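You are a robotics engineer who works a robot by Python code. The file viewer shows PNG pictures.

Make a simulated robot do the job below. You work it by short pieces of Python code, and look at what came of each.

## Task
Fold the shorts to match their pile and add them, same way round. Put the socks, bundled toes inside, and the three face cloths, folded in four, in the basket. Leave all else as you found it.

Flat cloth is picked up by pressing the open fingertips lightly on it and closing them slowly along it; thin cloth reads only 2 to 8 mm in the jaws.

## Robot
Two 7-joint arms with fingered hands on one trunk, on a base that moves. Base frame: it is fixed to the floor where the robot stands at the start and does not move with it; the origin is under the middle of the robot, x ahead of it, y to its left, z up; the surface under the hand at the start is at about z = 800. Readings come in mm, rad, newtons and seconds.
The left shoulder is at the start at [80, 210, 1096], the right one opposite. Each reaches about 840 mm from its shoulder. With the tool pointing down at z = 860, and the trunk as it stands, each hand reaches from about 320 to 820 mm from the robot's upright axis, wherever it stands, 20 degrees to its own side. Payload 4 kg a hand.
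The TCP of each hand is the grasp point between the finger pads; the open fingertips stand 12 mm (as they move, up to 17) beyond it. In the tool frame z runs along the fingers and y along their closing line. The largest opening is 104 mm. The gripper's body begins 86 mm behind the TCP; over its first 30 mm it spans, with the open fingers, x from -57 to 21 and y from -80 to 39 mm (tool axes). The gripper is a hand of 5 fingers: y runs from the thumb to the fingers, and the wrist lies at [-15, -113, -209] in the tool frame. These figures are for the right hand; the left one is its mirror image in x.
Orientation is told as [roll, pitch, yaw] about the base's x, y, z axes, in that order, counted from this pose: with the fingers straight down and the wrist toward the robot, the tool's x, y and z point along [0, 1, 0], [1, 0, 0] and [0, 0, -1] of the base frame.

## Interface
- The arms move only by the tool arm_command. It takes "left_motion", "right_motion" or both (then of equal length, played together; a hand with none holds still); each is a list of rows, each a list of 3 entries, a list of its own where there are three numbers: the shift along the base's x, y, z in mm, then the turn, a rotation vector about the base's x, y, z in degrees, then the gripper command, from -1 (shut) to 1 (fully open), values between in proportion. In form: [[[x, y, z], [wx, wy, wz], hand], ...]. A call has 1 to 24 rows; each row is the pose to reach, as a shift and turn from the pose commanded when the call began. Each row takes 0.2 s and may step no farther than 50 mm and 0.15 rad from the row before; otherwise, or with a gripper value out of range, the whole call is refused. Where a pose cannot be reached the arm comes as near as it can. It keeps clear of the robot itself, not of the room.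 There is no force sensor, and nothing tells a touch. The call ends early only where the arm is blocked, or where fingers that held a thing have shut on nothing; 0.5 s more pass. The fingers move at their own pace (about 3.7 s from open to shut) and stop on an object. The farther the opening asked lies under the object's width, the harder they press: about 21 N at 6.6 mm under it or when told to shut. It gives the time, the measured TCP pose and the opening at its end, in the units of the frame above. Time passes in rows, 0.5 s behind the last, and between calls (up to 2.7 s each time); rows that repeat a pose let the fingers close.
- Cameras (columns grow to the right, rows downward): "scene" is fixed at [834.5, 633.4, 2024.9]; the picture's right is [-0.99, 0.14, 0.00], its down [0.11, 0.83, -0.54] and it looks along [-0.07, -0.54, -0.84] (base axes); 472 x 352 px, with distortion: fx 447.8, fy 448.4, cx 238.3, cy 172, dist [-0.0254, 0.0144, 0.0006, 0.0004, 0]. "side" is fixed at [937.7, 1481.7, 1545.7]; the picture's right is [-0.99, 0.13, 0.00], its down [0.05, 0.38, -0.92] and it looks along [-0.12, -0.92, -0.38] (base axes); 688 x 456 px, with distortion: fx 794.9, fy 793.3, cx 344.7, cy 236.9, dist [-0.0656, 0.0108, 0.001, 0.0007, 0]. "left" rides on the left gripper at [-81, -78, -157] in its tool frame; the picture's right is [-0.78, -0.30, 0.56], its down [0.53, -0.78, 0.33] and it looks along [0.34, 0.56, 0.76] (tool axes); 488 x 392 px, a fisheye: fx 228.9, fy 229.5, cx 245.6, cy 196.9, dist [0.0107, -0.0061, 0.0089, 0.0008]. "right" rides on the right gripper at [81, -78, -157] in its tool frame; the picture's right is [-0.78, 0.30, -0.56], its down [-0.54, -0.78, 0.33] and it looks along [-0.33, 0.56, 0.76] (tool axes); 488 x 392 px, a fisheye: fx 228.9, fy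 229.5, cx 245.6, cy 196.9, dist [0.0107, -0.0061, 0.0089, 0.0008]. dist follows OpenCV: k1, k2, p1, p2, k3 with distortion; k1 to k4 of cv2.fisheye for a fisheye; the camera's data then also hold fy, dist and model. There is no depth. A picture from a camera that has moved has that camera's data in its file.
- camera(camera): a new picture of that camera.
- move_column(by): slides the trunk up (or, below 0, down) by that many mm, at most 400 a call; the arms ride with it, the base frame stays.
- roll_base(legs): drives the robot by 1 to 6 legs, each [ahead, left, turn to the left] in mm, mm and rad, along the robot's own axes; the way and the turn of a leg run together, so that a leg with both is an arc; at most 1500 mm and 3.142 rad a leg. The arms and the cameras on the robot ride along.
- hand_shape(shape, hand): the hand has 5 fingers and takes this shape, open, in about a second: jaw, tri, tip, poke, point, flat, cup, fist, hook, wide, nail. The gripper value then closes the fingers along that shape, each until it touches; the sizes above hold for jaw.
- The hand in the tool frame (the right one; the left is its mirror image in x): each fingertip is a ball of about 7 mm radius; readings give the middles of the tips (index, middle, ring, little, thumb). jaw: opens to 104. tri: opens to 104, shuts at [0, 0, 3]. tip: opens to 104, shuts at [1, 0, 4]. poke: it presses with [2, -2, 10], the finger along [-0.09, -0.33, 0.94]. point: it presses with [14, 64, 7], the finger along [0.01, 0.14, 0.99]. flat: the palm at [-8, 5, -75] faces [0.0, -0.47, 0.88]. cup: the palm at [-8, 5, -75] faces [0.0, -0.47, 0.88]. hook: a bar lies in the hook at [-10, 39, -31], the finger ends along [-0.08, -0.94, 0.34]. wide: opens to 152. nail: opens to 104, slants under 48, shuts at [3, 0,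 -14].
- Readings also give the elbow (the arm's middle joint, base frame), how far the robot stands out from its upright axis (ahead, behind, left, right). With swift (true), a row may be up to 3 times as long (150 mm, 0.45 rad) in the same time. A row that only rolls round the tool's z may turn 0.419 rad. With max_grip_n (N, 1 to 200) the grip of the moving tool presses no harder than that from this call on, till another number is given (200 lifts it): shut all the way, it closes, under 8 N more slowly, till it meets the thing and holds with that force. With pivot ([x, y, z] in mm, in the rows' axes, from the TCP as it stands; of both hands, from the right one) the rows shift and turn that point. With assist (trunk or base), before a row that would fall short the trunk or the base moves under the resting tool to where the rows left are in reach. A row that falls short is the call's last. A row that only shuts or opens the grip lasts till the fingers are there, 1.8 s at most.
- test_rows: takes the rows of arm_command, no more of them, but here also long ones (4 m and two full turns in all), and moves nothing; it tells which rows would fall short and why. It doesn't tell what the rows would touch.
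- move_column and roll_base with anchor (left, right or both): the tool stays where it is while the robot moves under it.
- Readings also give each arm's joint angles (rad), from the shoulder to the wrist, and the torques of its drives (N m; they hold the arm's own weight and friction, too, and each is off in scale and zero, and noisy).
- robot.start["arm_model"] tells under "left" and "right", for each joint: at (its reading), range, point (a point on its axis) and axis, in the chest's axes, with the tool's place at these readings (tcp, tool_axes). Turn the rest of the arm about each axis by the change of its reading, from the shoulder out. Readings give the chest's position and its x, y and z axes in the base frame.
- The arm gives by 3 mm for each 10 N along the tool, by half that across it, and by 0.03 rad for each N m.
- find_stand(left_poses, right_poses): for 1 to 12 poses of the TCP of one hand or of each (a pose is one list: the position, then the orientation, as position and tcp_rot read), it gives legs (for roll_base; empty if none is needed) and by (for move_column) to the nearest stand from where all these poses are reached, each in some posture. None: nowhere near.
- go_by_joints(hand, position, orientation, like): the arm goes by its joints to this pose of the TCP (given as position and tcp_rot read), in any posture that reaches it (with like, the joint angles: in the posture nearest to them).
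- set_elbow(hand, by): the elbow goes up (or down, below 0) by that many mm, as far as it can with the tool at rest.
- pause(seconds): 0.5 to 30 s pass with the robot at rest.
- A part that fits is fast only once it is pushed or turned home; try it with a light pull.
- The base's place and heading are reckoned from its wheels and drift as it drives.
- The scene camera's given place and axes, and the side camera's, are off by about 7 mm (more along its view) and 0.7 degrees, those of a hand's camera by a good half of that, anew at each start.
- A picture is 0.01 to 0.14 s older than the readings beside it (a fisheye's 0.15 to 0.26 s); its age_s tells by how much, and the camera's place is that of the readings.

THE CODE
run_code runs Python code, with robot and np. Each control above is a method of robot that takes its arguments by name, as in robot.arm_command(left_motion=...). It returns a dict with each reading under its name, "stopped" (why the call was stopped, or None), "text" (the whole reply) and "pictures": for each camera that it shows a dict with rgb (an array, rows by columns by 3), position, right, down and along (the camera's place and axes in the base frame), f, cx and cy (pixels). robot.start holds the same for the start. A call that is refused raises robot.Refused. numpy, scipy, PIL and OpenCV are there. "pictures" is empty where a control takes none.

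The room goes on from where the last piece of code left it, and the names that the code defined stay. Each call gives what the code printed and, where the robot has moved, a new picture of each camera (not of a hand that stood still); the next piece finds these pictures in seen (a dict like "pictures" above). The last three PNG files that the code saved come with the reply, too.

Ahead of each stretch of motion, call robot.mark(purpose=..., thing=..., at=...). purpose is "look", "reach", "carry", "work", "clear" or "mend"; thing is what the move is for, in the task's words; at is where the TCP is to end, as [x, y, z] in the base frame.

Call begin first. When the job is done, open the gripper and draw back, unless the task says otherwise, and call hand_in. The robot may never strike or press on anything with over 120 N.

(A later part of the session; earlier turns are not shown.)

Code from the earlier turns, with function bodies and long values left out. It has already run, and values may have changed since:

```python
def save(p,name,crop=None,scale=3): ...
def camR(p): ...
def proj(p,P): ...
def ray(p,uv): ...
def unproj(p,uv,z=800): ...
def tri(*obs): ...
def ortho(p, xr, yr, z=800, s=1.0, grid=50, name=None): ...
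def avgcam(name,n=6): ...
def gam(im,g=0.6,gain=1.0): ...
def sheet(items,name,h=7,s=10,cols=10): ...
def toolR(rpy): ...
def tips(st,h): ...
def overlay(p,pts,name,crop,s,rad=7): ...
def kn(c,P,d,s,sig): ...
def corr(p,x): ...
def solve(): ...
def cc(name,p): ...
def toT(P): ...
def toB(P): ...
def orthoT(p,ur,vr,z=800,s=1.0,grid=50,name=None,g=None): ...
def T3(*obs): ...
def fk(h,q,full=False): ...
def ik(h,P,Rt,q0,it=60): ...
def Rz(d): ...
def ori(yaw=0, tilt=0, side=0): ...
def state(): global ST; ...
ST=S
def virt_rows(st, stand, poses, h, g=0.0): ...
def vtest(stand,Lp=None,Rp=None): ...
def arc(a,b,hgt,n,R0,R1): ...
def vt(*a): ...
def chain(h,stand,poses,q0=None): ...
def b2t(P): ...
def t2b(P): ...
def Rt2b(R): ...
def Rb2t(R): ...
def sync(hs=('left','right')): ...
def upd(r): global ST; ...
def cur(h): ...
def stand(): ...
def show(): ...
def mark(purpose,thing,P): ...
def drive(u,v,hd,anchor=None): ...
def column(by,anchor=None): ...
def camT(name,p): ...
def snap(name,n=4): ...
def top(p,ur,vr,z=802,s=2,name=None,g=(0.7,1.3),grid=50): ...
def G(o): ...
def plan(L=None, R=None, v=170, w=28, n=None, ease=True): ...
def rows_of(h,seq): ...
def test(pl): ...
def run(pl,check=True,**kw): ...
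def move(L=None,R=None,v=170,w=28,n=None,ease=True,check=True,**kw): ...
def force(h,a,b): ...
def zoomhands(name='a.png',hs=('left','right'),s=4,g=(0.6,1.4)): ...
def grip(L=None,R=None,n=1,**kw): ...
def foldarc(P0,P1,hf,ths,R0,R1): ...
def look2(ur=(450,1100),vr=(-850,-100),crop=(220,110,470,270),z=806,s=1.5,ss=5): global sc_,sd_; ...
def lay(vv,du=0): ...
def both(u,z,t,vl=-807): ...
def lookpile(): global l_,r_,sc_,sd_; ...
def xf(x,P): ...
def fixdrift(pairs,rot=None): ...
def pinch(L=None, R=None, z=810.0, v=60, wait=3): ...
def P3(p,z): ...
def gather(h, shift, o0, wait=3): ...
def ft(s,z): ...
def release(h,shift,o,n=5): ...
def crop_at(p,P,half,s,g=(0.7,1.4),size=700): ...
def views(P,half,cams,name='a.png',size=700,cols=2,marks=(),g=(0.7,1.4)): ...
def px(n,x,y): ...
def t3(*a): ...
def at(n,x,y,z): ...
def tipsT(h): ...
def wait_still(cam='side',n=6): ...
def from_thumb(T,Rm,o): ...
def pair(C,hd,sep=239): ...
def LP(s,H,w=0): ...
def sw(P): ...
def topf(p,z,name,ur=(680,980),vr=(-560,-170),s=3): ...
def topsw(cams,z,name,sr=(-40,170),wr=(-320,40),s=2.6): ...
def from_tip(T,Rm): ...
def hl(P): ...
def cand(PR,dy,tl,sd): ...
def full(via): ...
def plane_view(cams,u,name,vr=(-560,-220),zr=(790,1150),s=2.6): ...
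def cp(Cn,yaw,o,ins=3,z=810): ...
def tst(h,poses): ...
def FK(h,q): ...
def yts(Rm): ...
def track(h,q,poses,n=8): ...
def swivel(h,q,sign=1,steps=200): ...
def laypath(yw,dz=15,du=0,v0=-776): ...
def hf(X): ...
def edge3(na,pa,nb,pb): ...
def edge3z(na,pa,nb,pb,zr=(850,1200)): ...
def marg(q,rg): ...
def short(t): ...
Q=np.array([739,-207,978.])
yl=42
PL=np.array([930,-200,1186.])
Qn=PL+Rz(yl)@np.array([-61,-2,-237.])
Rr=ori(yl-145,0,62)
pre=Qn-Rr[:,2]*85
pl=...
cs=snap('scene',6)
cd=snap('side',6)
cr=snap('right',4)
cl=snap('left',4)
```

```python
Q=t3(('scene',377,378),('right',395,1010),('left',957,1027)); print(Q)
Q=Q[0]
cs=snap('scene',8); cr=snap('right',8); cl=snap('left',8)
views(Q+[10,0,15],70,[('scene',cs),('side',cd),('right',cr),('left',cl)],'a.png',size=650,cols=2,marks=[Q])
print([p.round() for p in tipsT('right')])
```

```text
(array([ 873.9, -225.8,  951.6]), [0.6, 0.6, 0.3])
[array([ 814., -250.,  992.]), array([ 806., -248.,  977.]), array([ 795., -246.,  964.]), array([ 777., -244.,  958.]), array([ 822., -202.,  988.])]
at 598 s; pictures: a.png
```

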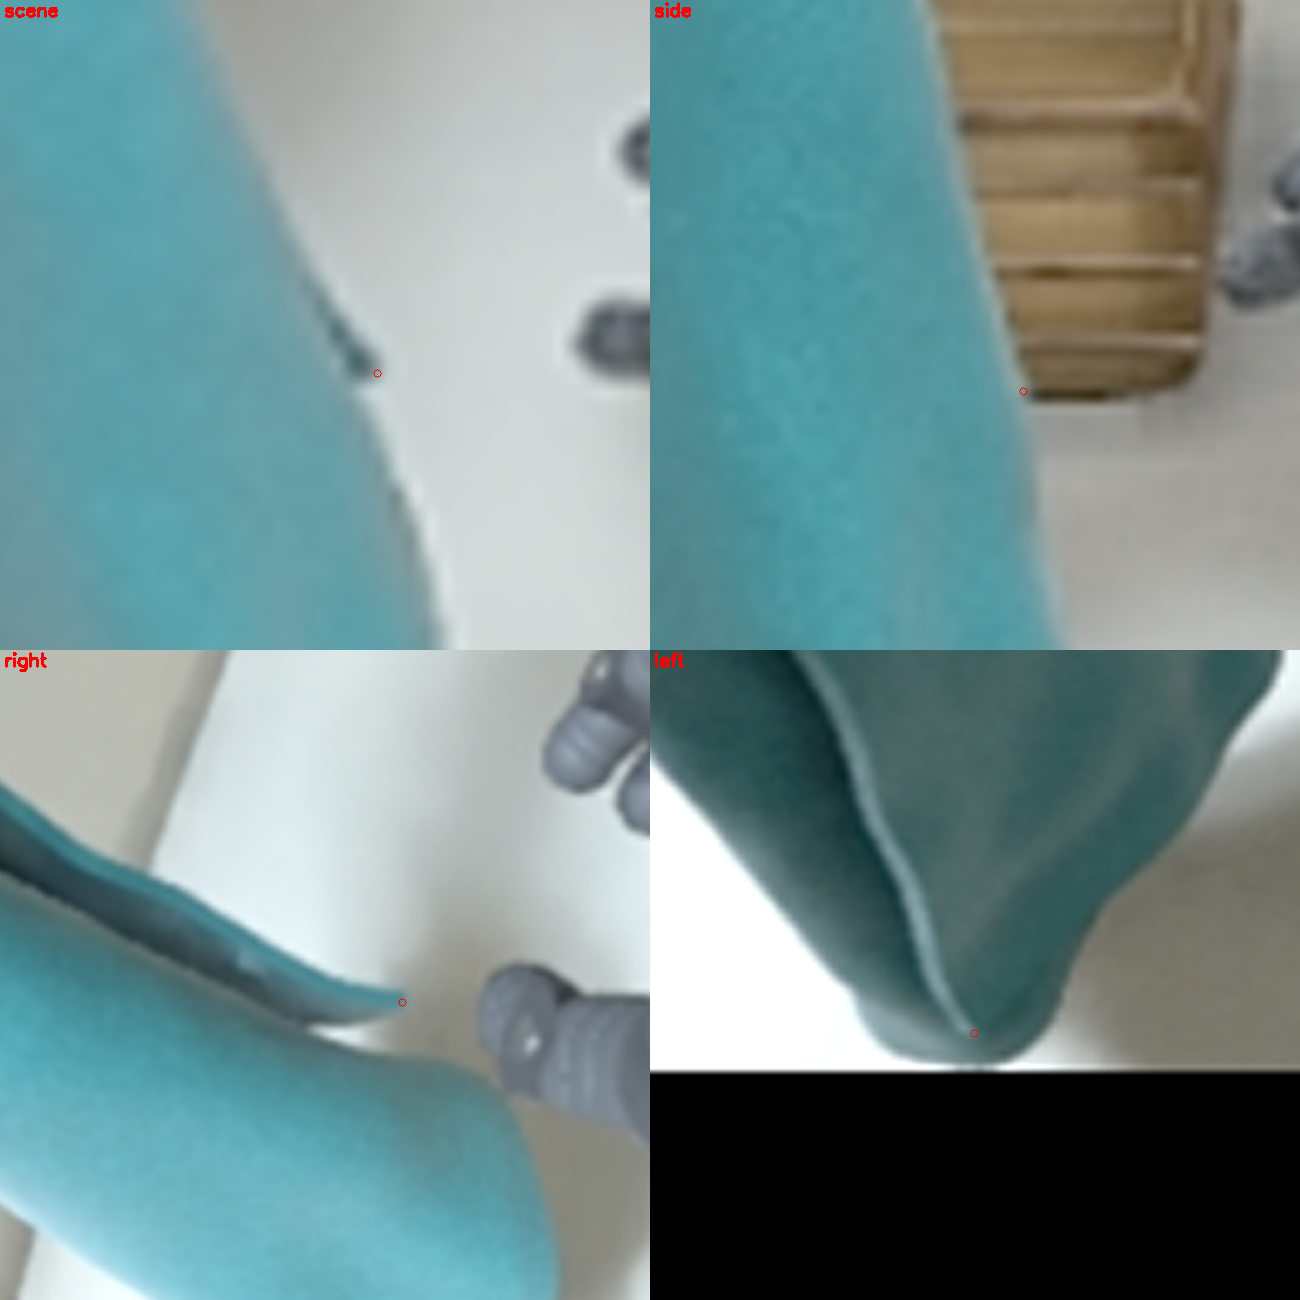

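```python
print(t3(('scene',375,370),('right',404,1000),('left',974,1033)))
e=edge3z('right',[(350,990),(300,965),(240,930),(180,895),(110,868),(50,825),(5,792)],'left',[(974,1033),(945,995),(925,950),(905,885),(870,820),(850,750),(830,700),(805,655)],zr=(900,1100))
print(e)
e2=edge3z('right',[(375,1013),(350,1021),(308,1025)],'left',[(974,1033),(1010,1003),(1060,960),(1100,910),(1190,820),(1230,740)],zr=(880,1000))
print(e2)
# inner roll silhouettes
for z in (1000,980,960,940,920,900):
    print(z,'right sil',[at('right',x,y,z)[:2].round().tolist() for x,y in [(100,915),(200,975),(300,1025),(380,1055),(450,1065)]])
print(cr['position'],cl['position'])
for z in (980,960,940):
    print(z,'left sil',[at('left',x,y,z)[:2].round().tolist() for x,y in [(660,775),(740,870),(800,945),(850,995)]])
    print(z,'side sil',[at('side',x,y,z)[:2].round().tolist() for x,y in [(970,200),(1000,320),(1025,400),(1040,520)]])
    print(z,'scene sil',[at('scene',x,y,z)[:2].round().tolist() for x,y in [(260,190),(310,300),(360,400),(400,500)]])
```

```text
(array([ 873.9, -226.2,  952. ]), [0.6, 0.6, 0.3])
[([878.0, -223.0, 965.0], 0.5), ([881.0, -222.0, 978.0], 0.7), ([885.0, -223.0, 992.0], 1.8), ([891.0, -224.0, 1005.0], 1.7), ([896.0, -222.0, 1019.0], 2.4), ([899.0, -222.0, 1033.0], 1.6), ([902.0, -224.0, 1042.0], 2.0)]
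[([887.0, -228.0, 944.0], 0.5), ([899.0, -229.0, 938.0], 0.7), ([917.0, -232.0, 932.0], 0.5)]
1000 right sil [[921.0, -225.0], [884.0, -208.0], [856.0, -197.0], [838.0, -191.0], [825.0, -188.0]]
980 right sil [[950.0, -240.0], [907.0, -221.0], [875.0, -207.0], [854.0, -200.0], [839.0, -198.0]]
960 right sil [[979.0, -255.0], [930.0, -233.0], [894.0, -218.0], [870.0, -210.0], [853.0, -206.0]]
940 right sil [[1008.0, -270.0], [953.0, -245.0], [913.0, -228.0], [886.0, -219.0], [867.0, -216.0]]
920 right sil [[1037.0, -284.0], [976.0, -257.0], [931.0, -238.0], [902.0, -228.0], [881.0, -225.0]]
900 right sil [[1066.0, -299.0], [1000.0, -269.0], [950.0, -249.0], [918.0, -238.0], [895.0, -234.0]]
[ 734.38 -130.18 1128.91] [ 872.17 -363.27 1266.86]
980 left sil [[892.0, -141.0], [882.0, -173.0], [874.0, -195.0], [870.0, -211.0]]
980 side sil [[888.0, -274.0], [875.0, -187.0], [866.0, -133.0], [858.0, -58.0]]
980 scene sil [[898.0, -252.0], [886.0, -221.0], [874.0, -193.0], [864.0, -166.0]]
960 left sil [[893.0, -125.0], [882.0, -160.0], [874.0, -184.0], [870.0, -201.0]]
960 side sil [[894.0, -340.0], [881.0, -250.0], [871.0, -194.0], [862.0, -116.0]]
960 scene sil [[901.0, -271.0], [888.0, -239.0], [876.0, -211.0], [866.0, -183.0]]
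940 left sil [[894.0, -110.0], [883.0, -146.0], [874.0, -172.0], [869.0, -190.0]]
940 side sil [[900.0, -406.0], [886.0, -313.0], [876.0, -255.0], [867.0, -174.0]]
940 scene sil [[904.0, -290.0], [891.0, -257.0], [879.0, -229.0], [869.0, -200.0]]
at 598 s; pictures: none, as the robot has not moved
```

```python
Rr=ori(-100,0,69)
w1=from_thumb((862,-212,972),Rr,32); w2=from_thumb((880,-214.5,967),Rr,32); w3=from_thumb((898,-222,963),Rr,32)
print(w1,w2,w3)
pl=plan(R=[(w1,Rr,32),(w2,Rr,32),(w3,Rr,32)],v=55,w=20)
print(len(pl['right']),test(pl))
mark('reach','teal face cloth, second corner',w3)
r=run(pl); show()
cs=snap('scene',6); cd=snap('side',4); cr=snap('right',6); cl=snap('left',6)
views(Q+[10,0,15],70,[('scene',cs),('side',cd),('right',cr),('left',cl)],'a.png',size=650,cols=2,marks=[Q]+tipsT('right'))
```

```text
[ 855.07 -235.15  973.08] [ 873.07 -237.65  968.08] [ 891.07 -245.15  964.08]
9 every row is in reach
left tcp [ 929.6 -200.2 1186.5] err [-0.4 -0.2  0.5] open 4.6 elbow [ 681.  -47. 1241.] q [ 0.02  1.91 -1.49  1.24  0.54 -2.02  1.5 ] tq [ 1.31 13.73  3.65 -1.55 -1.3   0.    0.29]
right tcp [ 891.1 -245.9  964.6] err [-0.  -0.7  0.5] open 33.0 elbow [ 497. -292.  941.] q [-1.1   0.9   0.42  0.96 -1.63 -1.67  2.7 ] tq [ 0.8  12.94 -2.66  5.04 -1.17  0.46  0.08]
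stand [ 322.1 -287.     0.6 1142.2] t 600.5
at 601 s; pictures: scene, right, side, a.png
```

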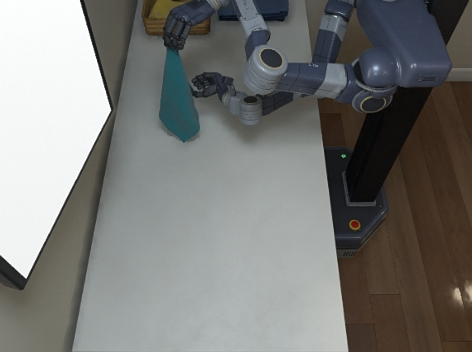

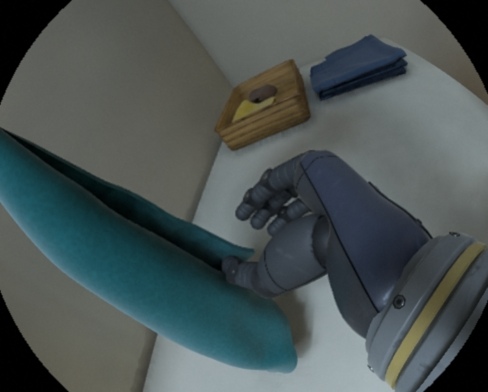

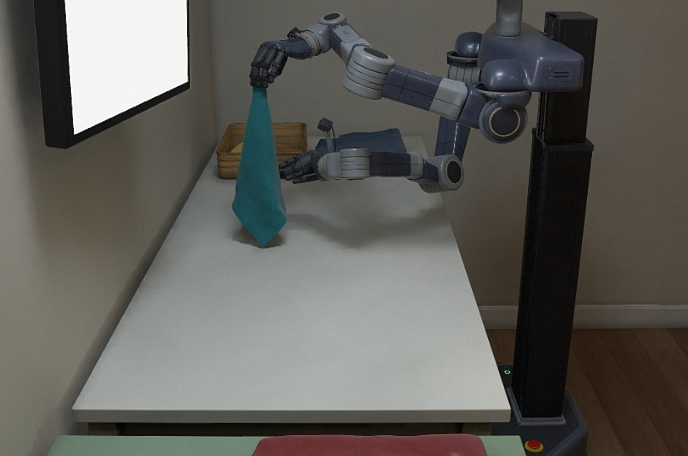

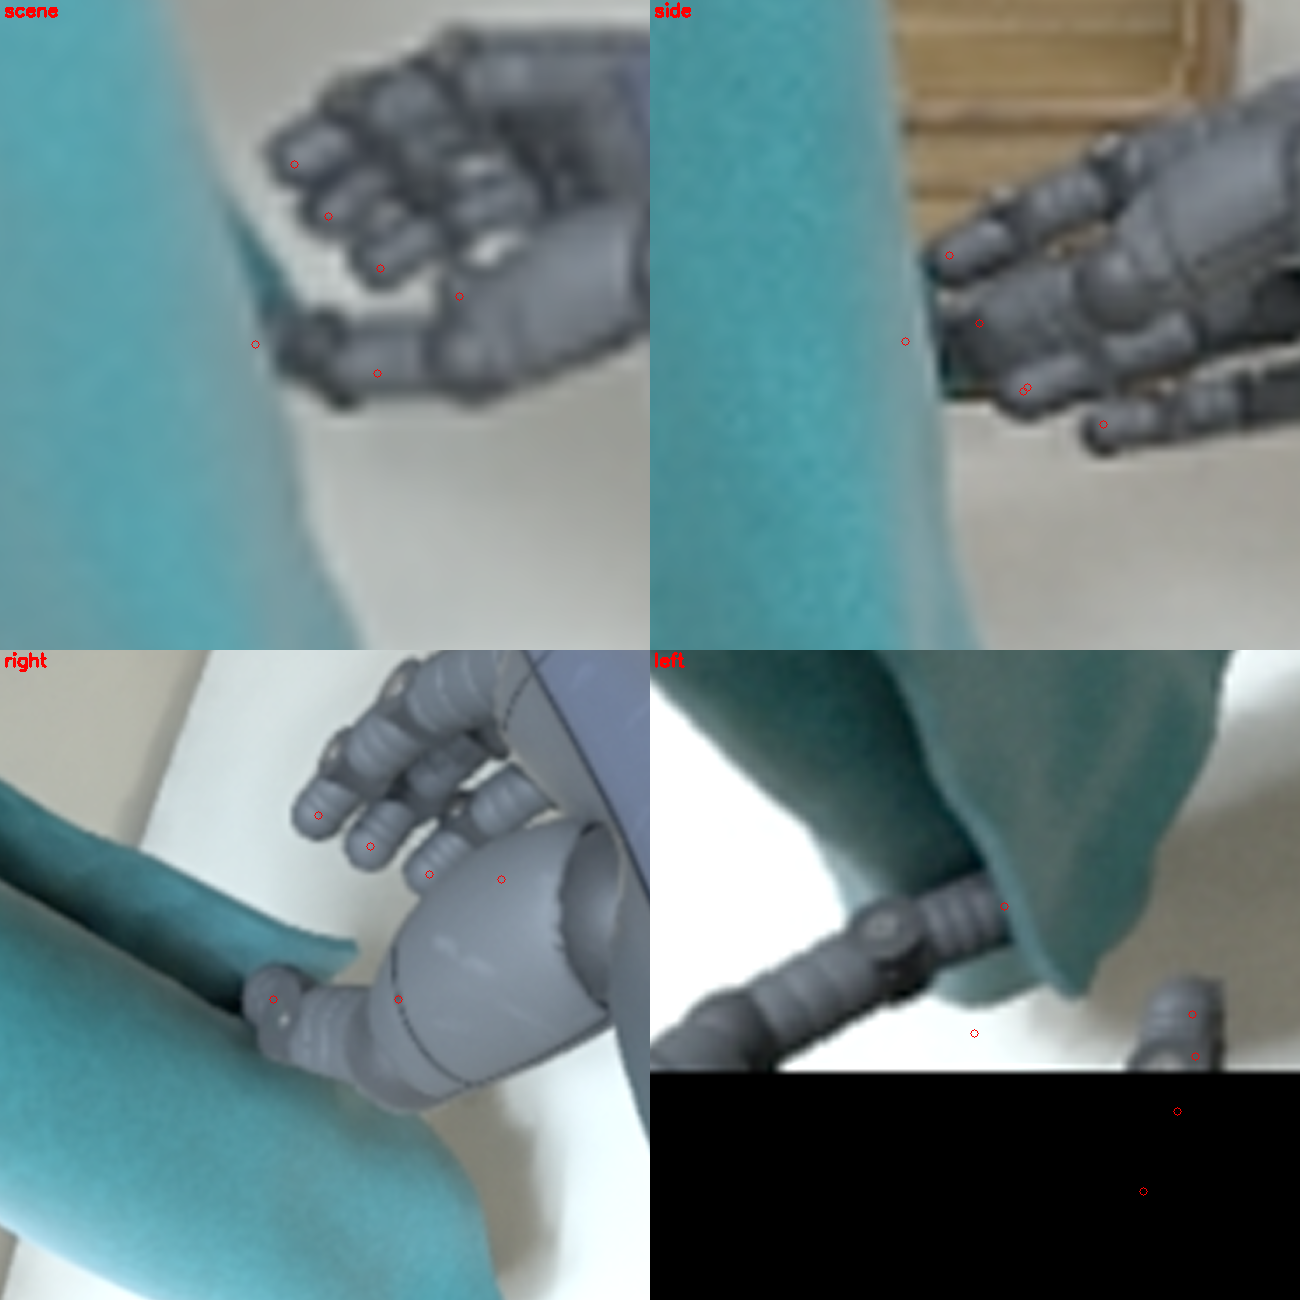

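```python
Q2=t3(('right',357,945),('left',1075,995)); print(Q2)
e=edge3z('right',[(300,937),(240,908),(180,872),(110,840),(50,808),(5,785)],'left',[(1075,995),(1040,955),(1010,890),(975,830),(935,770),(915,710),(890,660)],zr=(900,1100))
print(e)
P,Rm=cur('right')
for X in [Q2[0]]+[np.array(x[0]) for x in e]: print((Rm.T@(X-P)).round(1))
print([(Rm.T@(p-P)).round() for p in tipsT('right')])
```

```text
(array([ 888.1, -241.3,  951.6]), [1.0, 1.0])
[([892.0, -236.0, 967.0], 0.5), ([897.0, -235.0, 983.0], 1.8), ([901.0, -235.0, 999.0], 1.9), ([905.0, -232.0, 1016.0], 2.2), ([908.0, -231.0, 1029.0], 1.5), ([911.0, -231.0, 1038.0], 2.1)]
[-12.9  -3.3   1.1]
[ 2.5 -9.2 -1.7]
[ 19.1 -11.   -3. ]
[ 35.5 -11.7  -5. ]
[ 52.6 -15.4  -7.9]
[ 65.7 -16.9 -10. ]
[ 75.2 -17.4 -10.5]
[array([ 6., 24.,  4.]), array([-10.,  25.,   4.]), array([-27.,  25.,  -1.]), array([-41.,  27., -13.]), array([  1., -24.,   3.])]
at 601 s; pictures: none, as the robot has not moved
```

```python
P,Rm=cur('right')
w=P+Rm@np.array([6,11,12.])
mark('reach','teal face cloth, second corner',w)
r=move(R=[(P+Rm@np.array([3,7,4.]),Rm,32),(w,Rm,32)],v=35); show()
cs=snap('scene',6); cd=snap('side',4); cr=snap('right',6); cl=snap('left',6)
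views(w,70,[('scene',cs),('side',cd),('right',cr),('left',cl)],'a.png',size=650,cols=2,marks=tipsT('right'))
```

```text
left tcp [ 929.7 -200.3 1186.5] err [-0.3 -0.3  0.5] open 4.6 elbow [ 681.  -47. 1241.] q [ 0.02  1.91 -1.49  1.24  0.54 -2.02  1.5 ] tq [ 1.54 13.72  3.48 -1.5  -1.3   0.01  0.31]
right tcp [ 902.6 -259.5  965.1] err [ 0.3 -1.2 -0.3] open 33.0 elbow [ 502. -297.  939.] q [-1.06  0.89  0.42  0.98 -1.62 -1.64  2.68] tq [ 0.51 14.04 -2.74  4.73 -1.23  0.32  0.08]
stand [ 322.1 -287.     0.6 1142.2] t 602.1
at 602 s; pictures: scene, right, side, a.png
```

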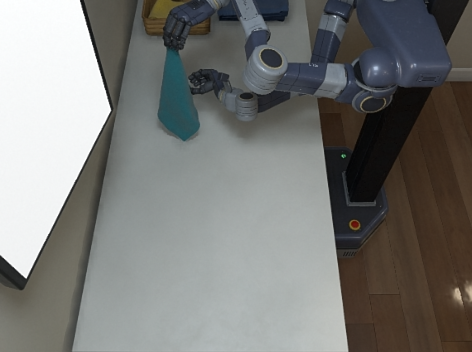

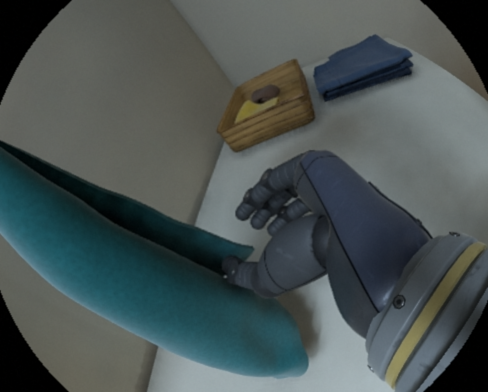

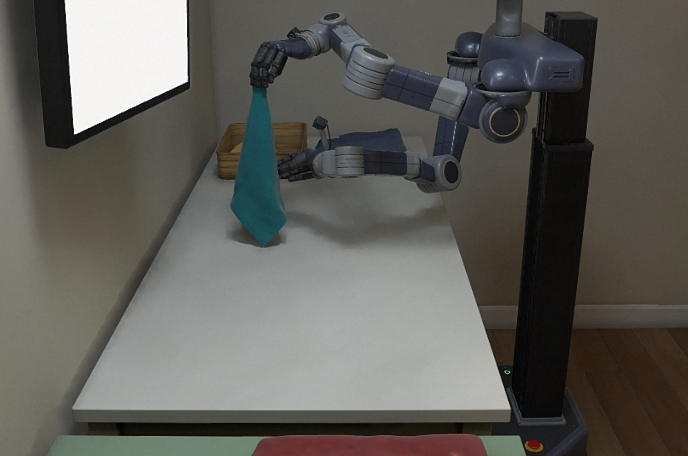

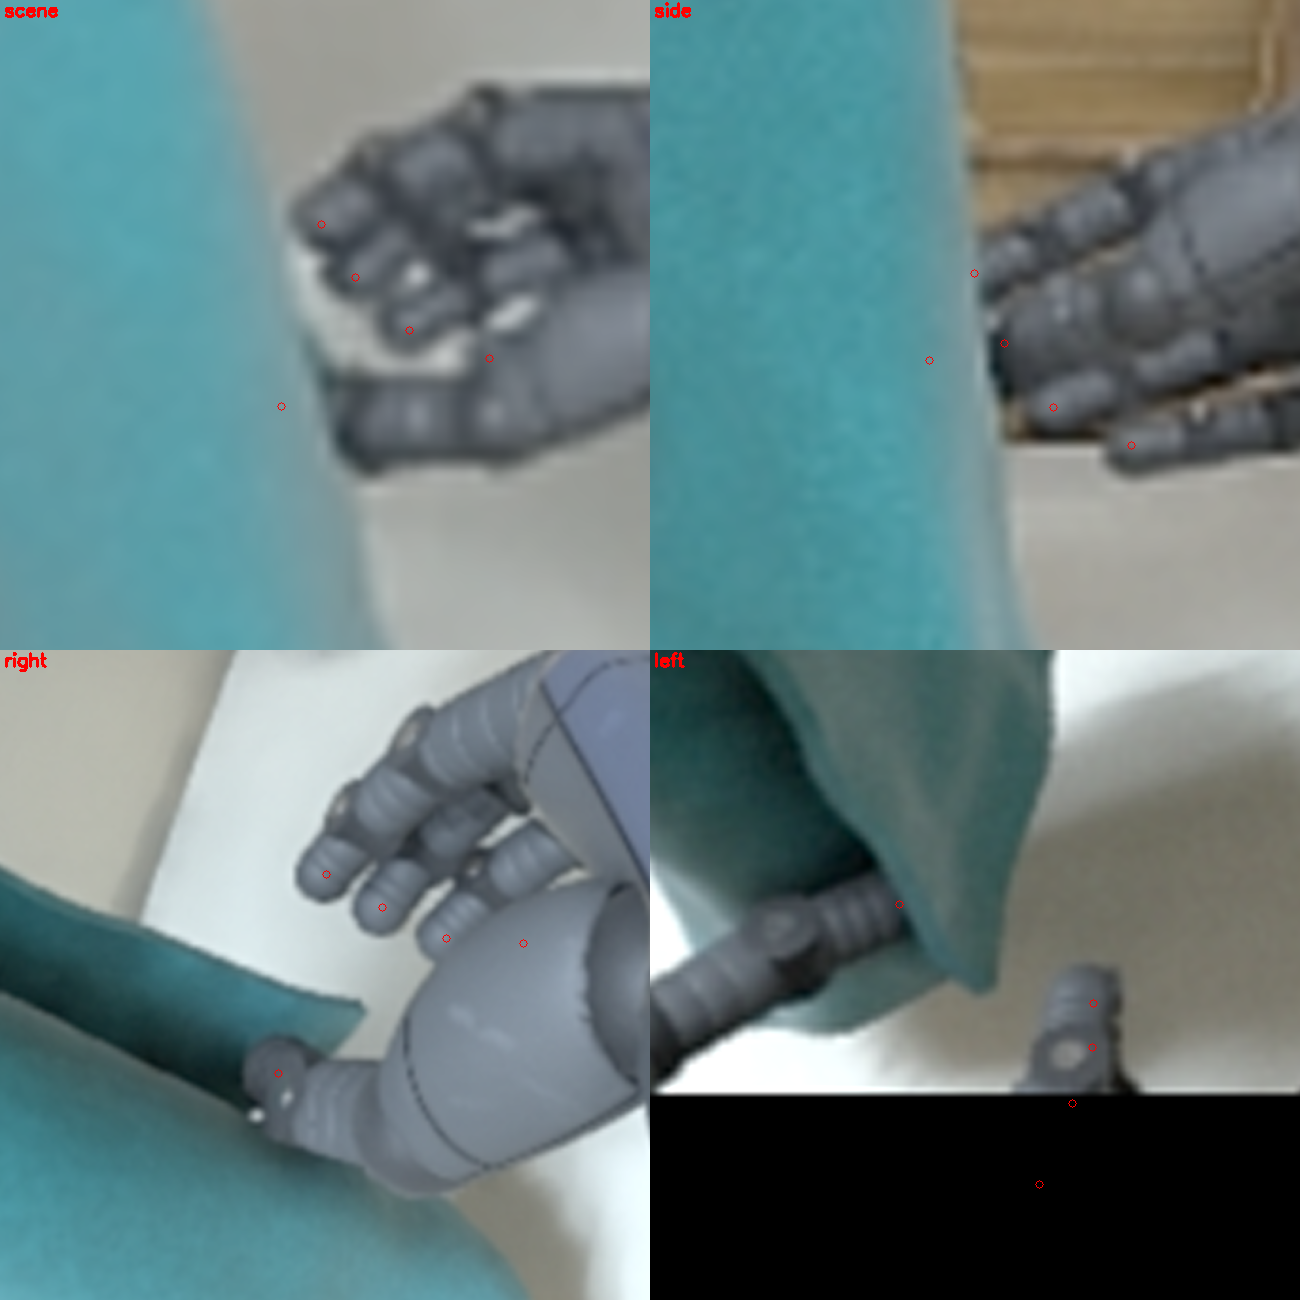

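```python
Q2=t3(('right',365,1003),('left',985,993)); print(Q2)
e=edge3z('right',[(300,992),(240,965),(180,937),(110,917),(50,895),(5,870)],'left',[(985,993),(950,965),(915,915),(880,860),(840,815),(805,760),(780,710),(745,660)],zr=(900,1100))
print(e)
P,Rm=cur('right')
for X in [Q2[0]]+[np.array(x[0]) for x in e]: print((Rm.T@(X-P)).round(1))
e2=edge3z('right',[(352,1030),(335,1048)],'left',[(995,985),(1000,930),(1020,860),(1045,780),(1053,680)],zr=(900,1000))
print(e2)
for X in [np.array(x[0]) for x in e2]: print((Rm.T@(X-P)).round(1))
```

```text
(array([ 900.5, -257.9,  952.3]), [0.6, 0.6])
[([904.0, -251.0, 970.0], 1.6), ([907.0, -249.0, 986.0], 1.7), ([910.0, -247.0, 1001.0], 0.5), ([913.0, -242.0, 1016.0], 2.1), ([916.0, -239.0, 1027.0], 1.9), ([917.0, -238.0, 1036.0], 2.4)]
[-12.9  -0.1   3. ]
[ 4.5 -7.5 -1.3]
[ 20.3 -10.   -4.6]
[ 35.3 -12.5  -7.5]
[ 50.  -17.9 -11. ]
[ 61.2 -21.4 -12.6]
[ 69.9 -22.5 -15.1]
[([907.0, -256.0, 946.0], 1.0), ([912.0, -253.0, 944.0], 0.5)]
[-16.6  -3.1  10.9]
[-16.9  -6.9  15.7]
at 602 s; pictures: none, as the robot has not moved
```

```python
P,Rm=cur('right')
T0=P+Rm@np.array([0,-24,3.])
Rr=ori(-92,0,70)
T1=T0+[4,9,11]
w=from_thumb(T1,Rr,22); print(T0,T1,w)
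mark('reach','teal face cloth, second corner',w)
r=move(R=[(w,Rr,22)],v=25,w=12); show()
cs=snap('scene',6); cd=snap('side',4); cr=snap('right',6); cl=snap('left',6)
views(w,70,[('scene',cs),('side',cd),('right',cr),('left',cl)],'a.png',size=650,cols=2,marks=tipsT('right'))
```

```text
[ 909.24 -235.15  964.3 ] [ 913.24 -226.15  975.3 ] [ 909.76 -245.04  976.33]
left tcp [ 929.7 -200.3 1186.5] err [-0.3 -0.3  0.5] open 4.6 elbow [ 681.  -47. 1241.] q [ 0.02  1.91 -1.49  1.24  0.54 -2.02  1.5 ] tq [ 1.57 13.53  3.52 -1.37 -1.3   0.03  0.29]
right tcp [ 910.4 -245.9  976.7] err [ 0.6 -0.9  0.4] open 17.8 elbow [ 491. -302.  930.] q [-1.09  0.85  0.44  1.09 -1.6  -1.51  2.59] tq [ 0.43 12.97 -2.7   4.87 -1.16  0.5   0.08]
stand [ 322.1 -287.     0.6 1142. ] t 604.0
at 606 s; pictures: scene, right, side, a.png
```

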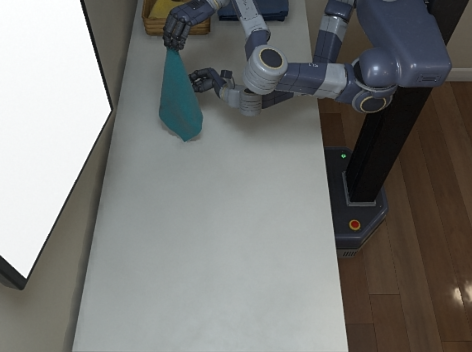

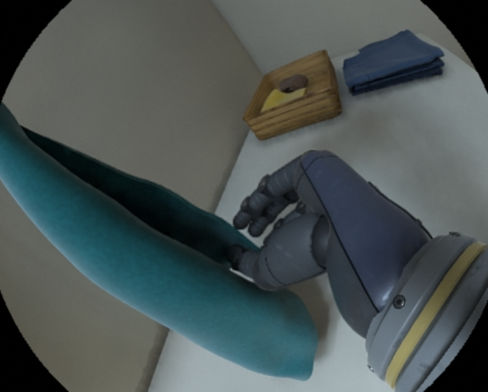

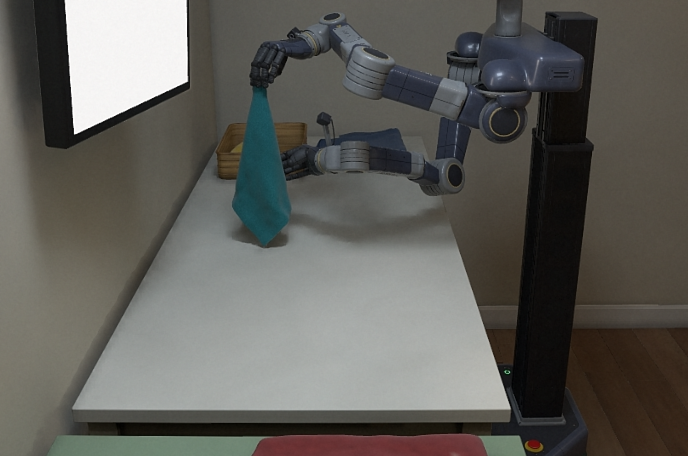

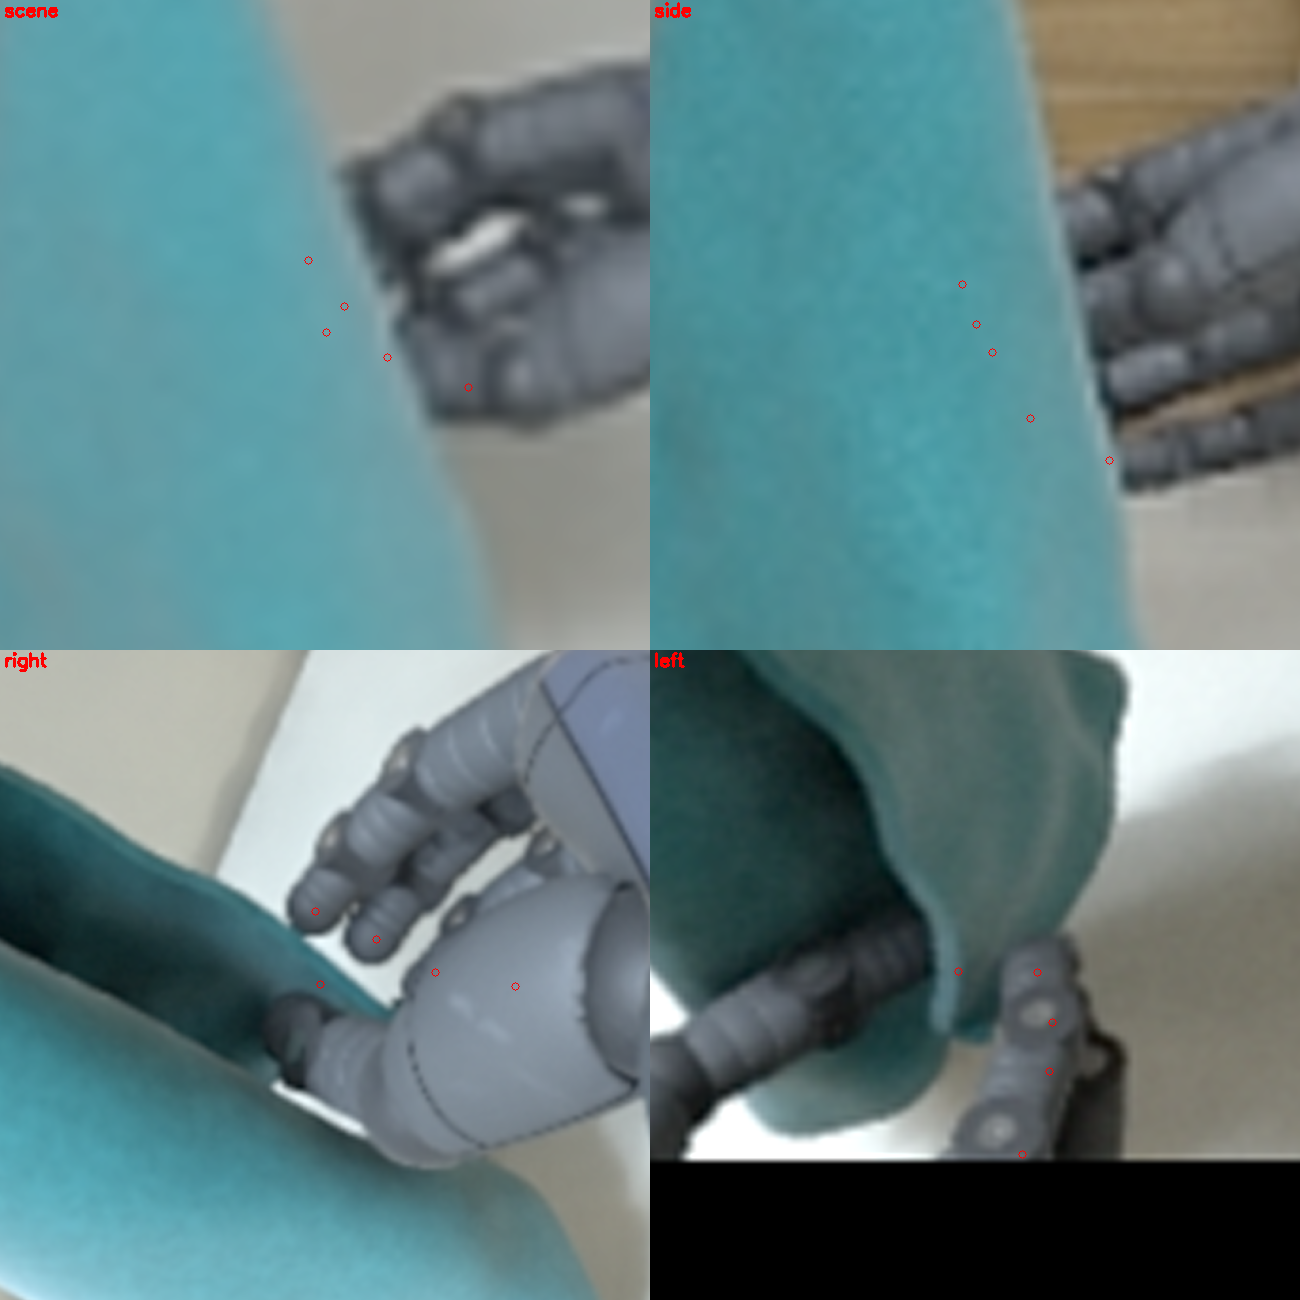

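```python
e=edge3z('right',[(390,1008),(350,975),(300,935),(240,895),(180,868),(110,828),(50,790),(5,765)],'left',[(945,1035),(940,1010),(950,960),(935,910),(895,860),(870,790),(840,730),(790,690),(745,655)],zr=(900,1100))
print(e)
P,Rm=cur('right')
for X in [np.array(x[0]) for x in e]: print((Rm.T@(X-P)).round(1))
X=t3(('right',290,1015),('left',915,935)); print(X,(Rm.T@(X[0]-P)).round(1))
X=t3(('right',317,908),('left',1037,967)); print(X,(Rm.T@(X[0]-P)).round(1))
for z in (945,952,960): X=at('left',945,1035,z); print(X,(Rm.T@(X-P)).round(1))
```

```text
[([898.0, -242.0, 967.0], 0.7), ([901.0, -243.0, 979.0], 0.4), ([906.0, -246.0, 991.0], 0.5), ([912.0, -247.0, 1005.0], 1.1), ([915.0, -244.0, 1018.0], 1.8), ([918.0, -242.0, 1034.0], 1.6), ([922.0, -242.0, 1046.0], 2.9), ([925.0, -241.0, 1055.0], 5.2)]
[-12.8  -2.6  -8. ]
[-0.5 -1.7 -9.2]
[12.5  1.1 -8.5]
[27.7  1.9 -7.6]
[40.9 -1.2 -9.4]
[ 57.   -3.3 -12.1]
[ 69.6  -3.5 -12.4]
[ 79.1  -4.6 -12.7]
(array([ 911.6, -232.1,  981.8]), [0.8, 0.8]) [  5.6 -13.   -0.6]
(array([ 913.7, -258.7,  981.9]), [0.8, 0.8]) [ 6.7 13.5  2.2]
[ 899.6 -232.9  945. ] [-33.1 -11.8   0.8]
[ 899.  -235.7  952. ] [-26.6  -9.   -2.1]
[ 898.3 -239.   960. ] [-19.3  -5.6  -5.4]
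at 606 s; pictures: none, as the robot has not moved
```

```python
P,Rm=cur('right')
w=P+Rm@np.array([-2,0,6.])
mark('reach','teal face cloth, second corner',w)
pl={'right':[(P+(w-P)*0.6,Rm,G(20)),(w,Rm,G(14)),(w,Rm,G(8)),(w,Rm,G(2)),(w,Rm,-1.0),(w,Rm,-1.0),(w,Rm,-1.0)]}
r=run(pl,check=False); show()
cs=snap('scene',6); cd=snap('side',4); cr=snap('right',6); cl=snap('left',6)
views(w,70,[('scene',cs),('side',cd),('right',cr),('left',cl)],'a.png',size=650,cols=2,marks=tipsT('right'))
```

```text
left tcp [ 929.7 -200.3 1186.4] err [-0.3 -0.3  0.4] open 4.6 elbow [ 681.  -47. 1241.] q [ 0.02  1.91 -1.49  1.24  0.54 -2.02  1.5 ] tq [ 1.28 13.57  3.73 -1.18 -1.26  0.05  0.31]
right tcp [ 915.1 -246.4  973.3] err [ 0.4 -1.1  0.9] open 5.6 elbow [ 494. -301.  931.] q [-1.08  0.85  0.44  1.07 -1.6  -1.5   2.61] tq [ 0.47 13.11 -2.62  5.03 -1.17  0.49  0.06]
stand [ 322.1 -287.     0.6 1142. ] t 608.2
at 608 s; pictures: scene, right, side, a.png
```

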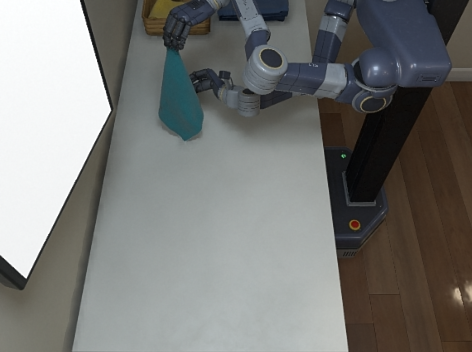

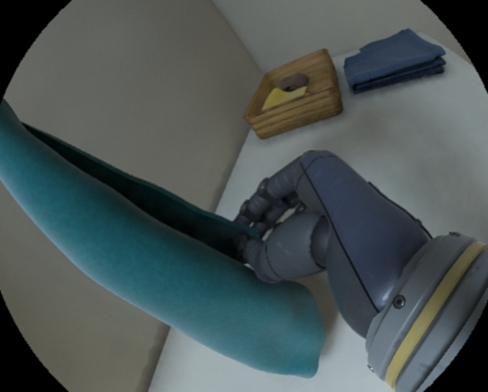

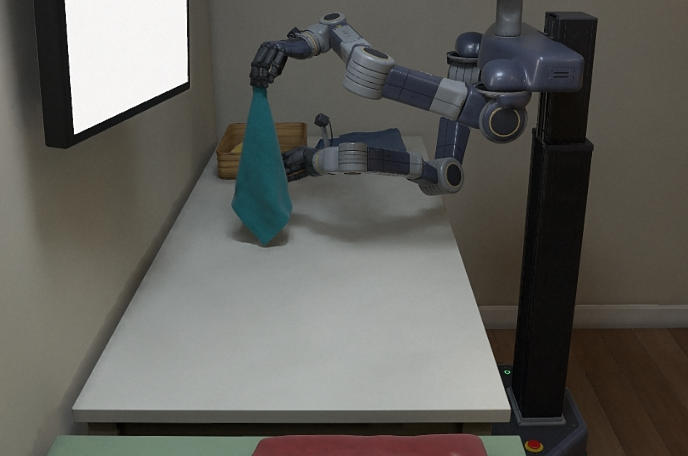

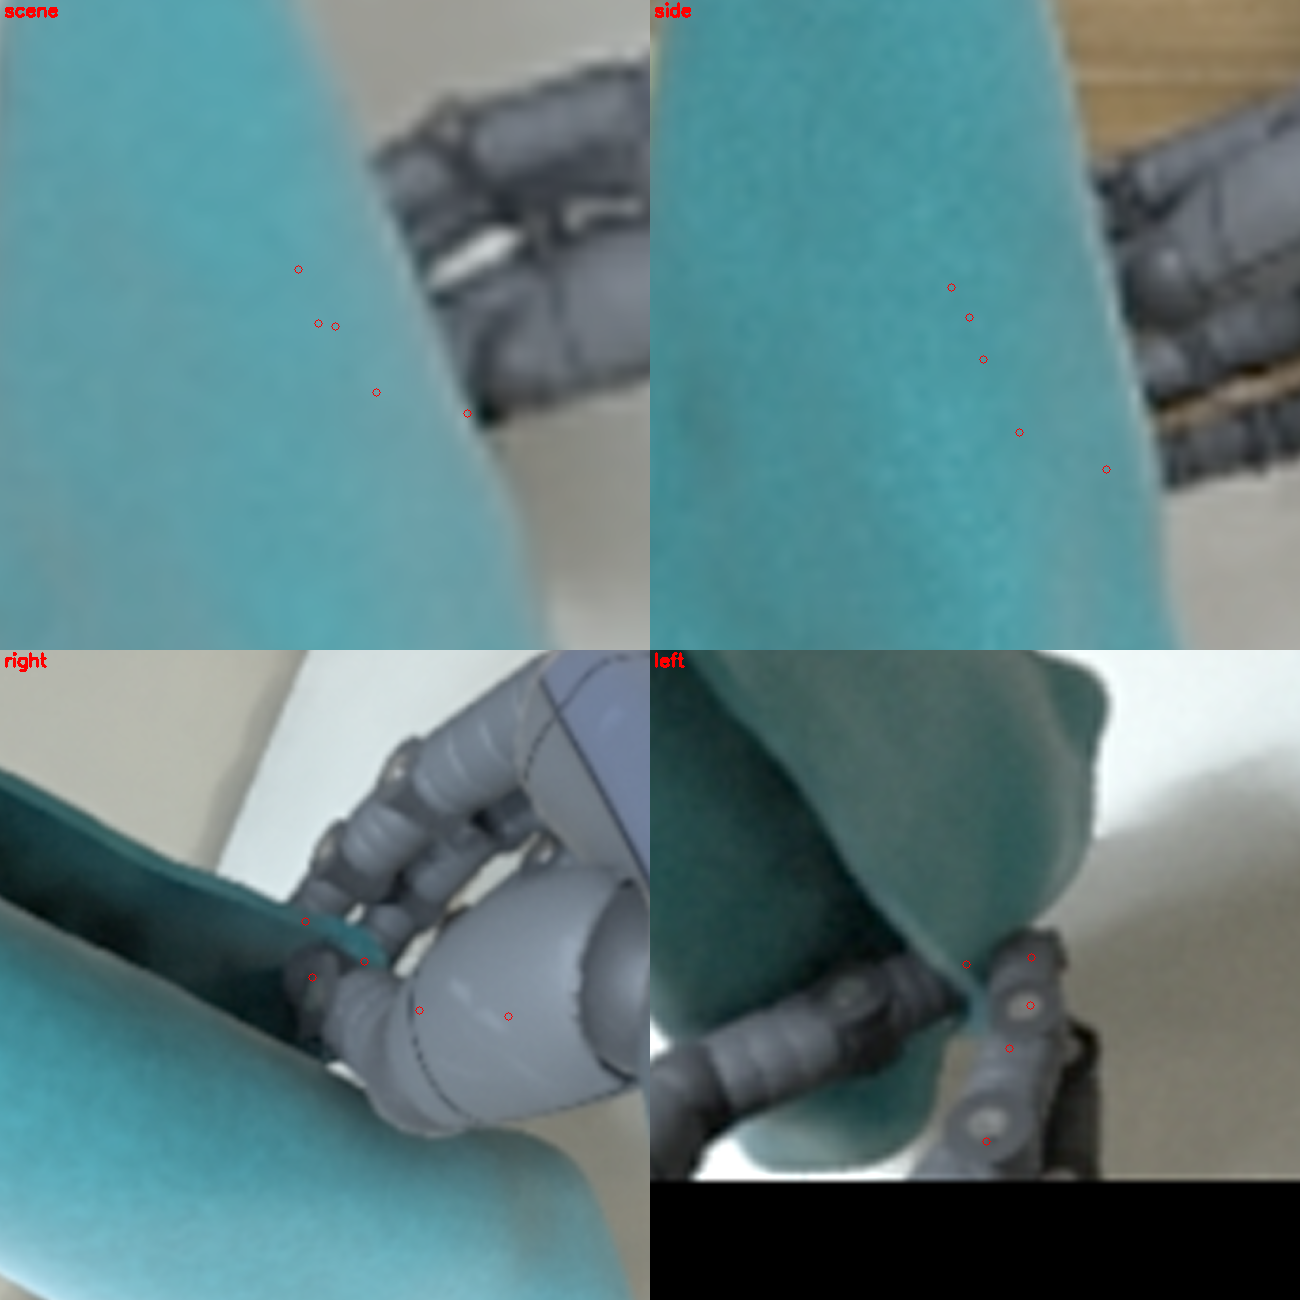

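```python
Lw=[((885,-190,1182),ori(22,34),None),((835,-176,1160),ori(3,29,-5),None),((803,-172,1132),ori(-6,24,-9),None),((788,-174,1112),ori(-10,20,-12),None)]
Rw=[((865,-283,992),ori(-56,8,60),None),((822,-335,1024),ori(-22,14,42),None),((798,-372,1068),ori(-2,18,22),None),((788,-388,1112),ori(10,20,6),None)]
pl=plan(L=Lw,R=Rw,v=120,w=26)
print(len(pl['left']),test(pl))
print([round(float(np.linalg.norm(a[0]-b[0]))) for a,b in zip(pl['left'],pl['right'])])
q=np.array(ST['right_joint angles'])
for o in track('right',q,[(np.array(w[0],float),w[1]) for w in Rw]): print(np.round(o[0],2),o[1])
```

```text
23 every row is in reach
[219, 218, 217, 216, 215, 214, 213, 212, 212, 211, 210, 210, 210, 210, 209, 209, 209, 210, 210, 211, 212, 213, 214]
[-1.14  0.45  0.52  1.86 -0.96 -1.16  1.67] 0.01412285297114904
[-0.81  0.53  0.57  2.18 -0.17 -1.49  0.59] 0.00900729847509129
[-0.56  0.84  0.44  2.18 -0.12 -1.94  0.08] 0.25070309135784996
[-0.84  1.23  0.67  2.13 -0.61 -1.98 -0.58] 0.24151804551969955
at 608 s; pictures: scene, side
```

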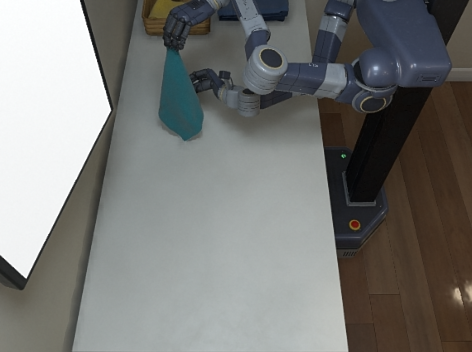

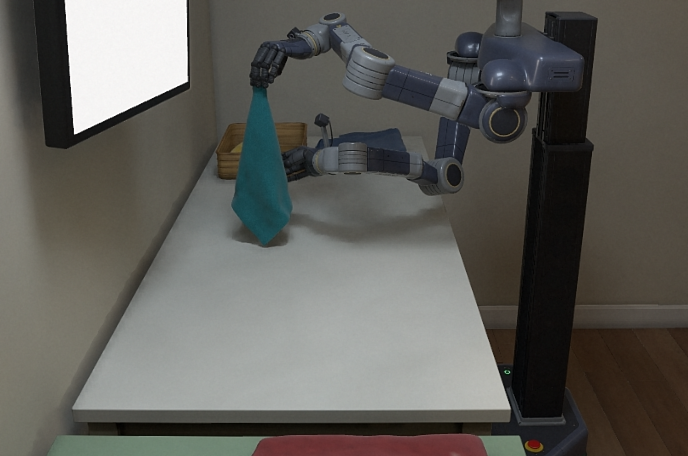

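```python
mark('work','teal face cloth, spread it',(788,-388,1112))
r=run(pl); show()
cs=snap('scene',6); cd=snap('side',6); cr=snap('right',4); cl=snap('left',4)
views([788,-280,990],200,[('scene',cs),('side',cd),('right',cr),('left',cl)],'a.png',size=650,cols=2)
```

```text
left tcp [ 787.6 -173.9 1112.3] err [-0.4  0.1  0.3] open 4.0 elbow [ 576.  164. 1105.] q [ 0.87  1.49 -0.94  2.14  1.09 -1.44  0.99] tq [ 1.07 10.03  4.29 -1.38 -0.79  0.67  0.32]
right tcp [ 788.2 -388.1 1112.5] err [ 0.2 -0.1  0.5] open 2.6 elbow [ 583. -285. 1024.] q [-0.81  1.22  0.63  2.15 -0.59 -2.01 -0.56] tq [ 0.51  9.7  -2.83 -0.03  0.75  1.13  0.14]
stand [ 322.1 -287.     0.6 1141.9] t 613.4
at 618 s; pictures: scene, right, left, side, a.png
```

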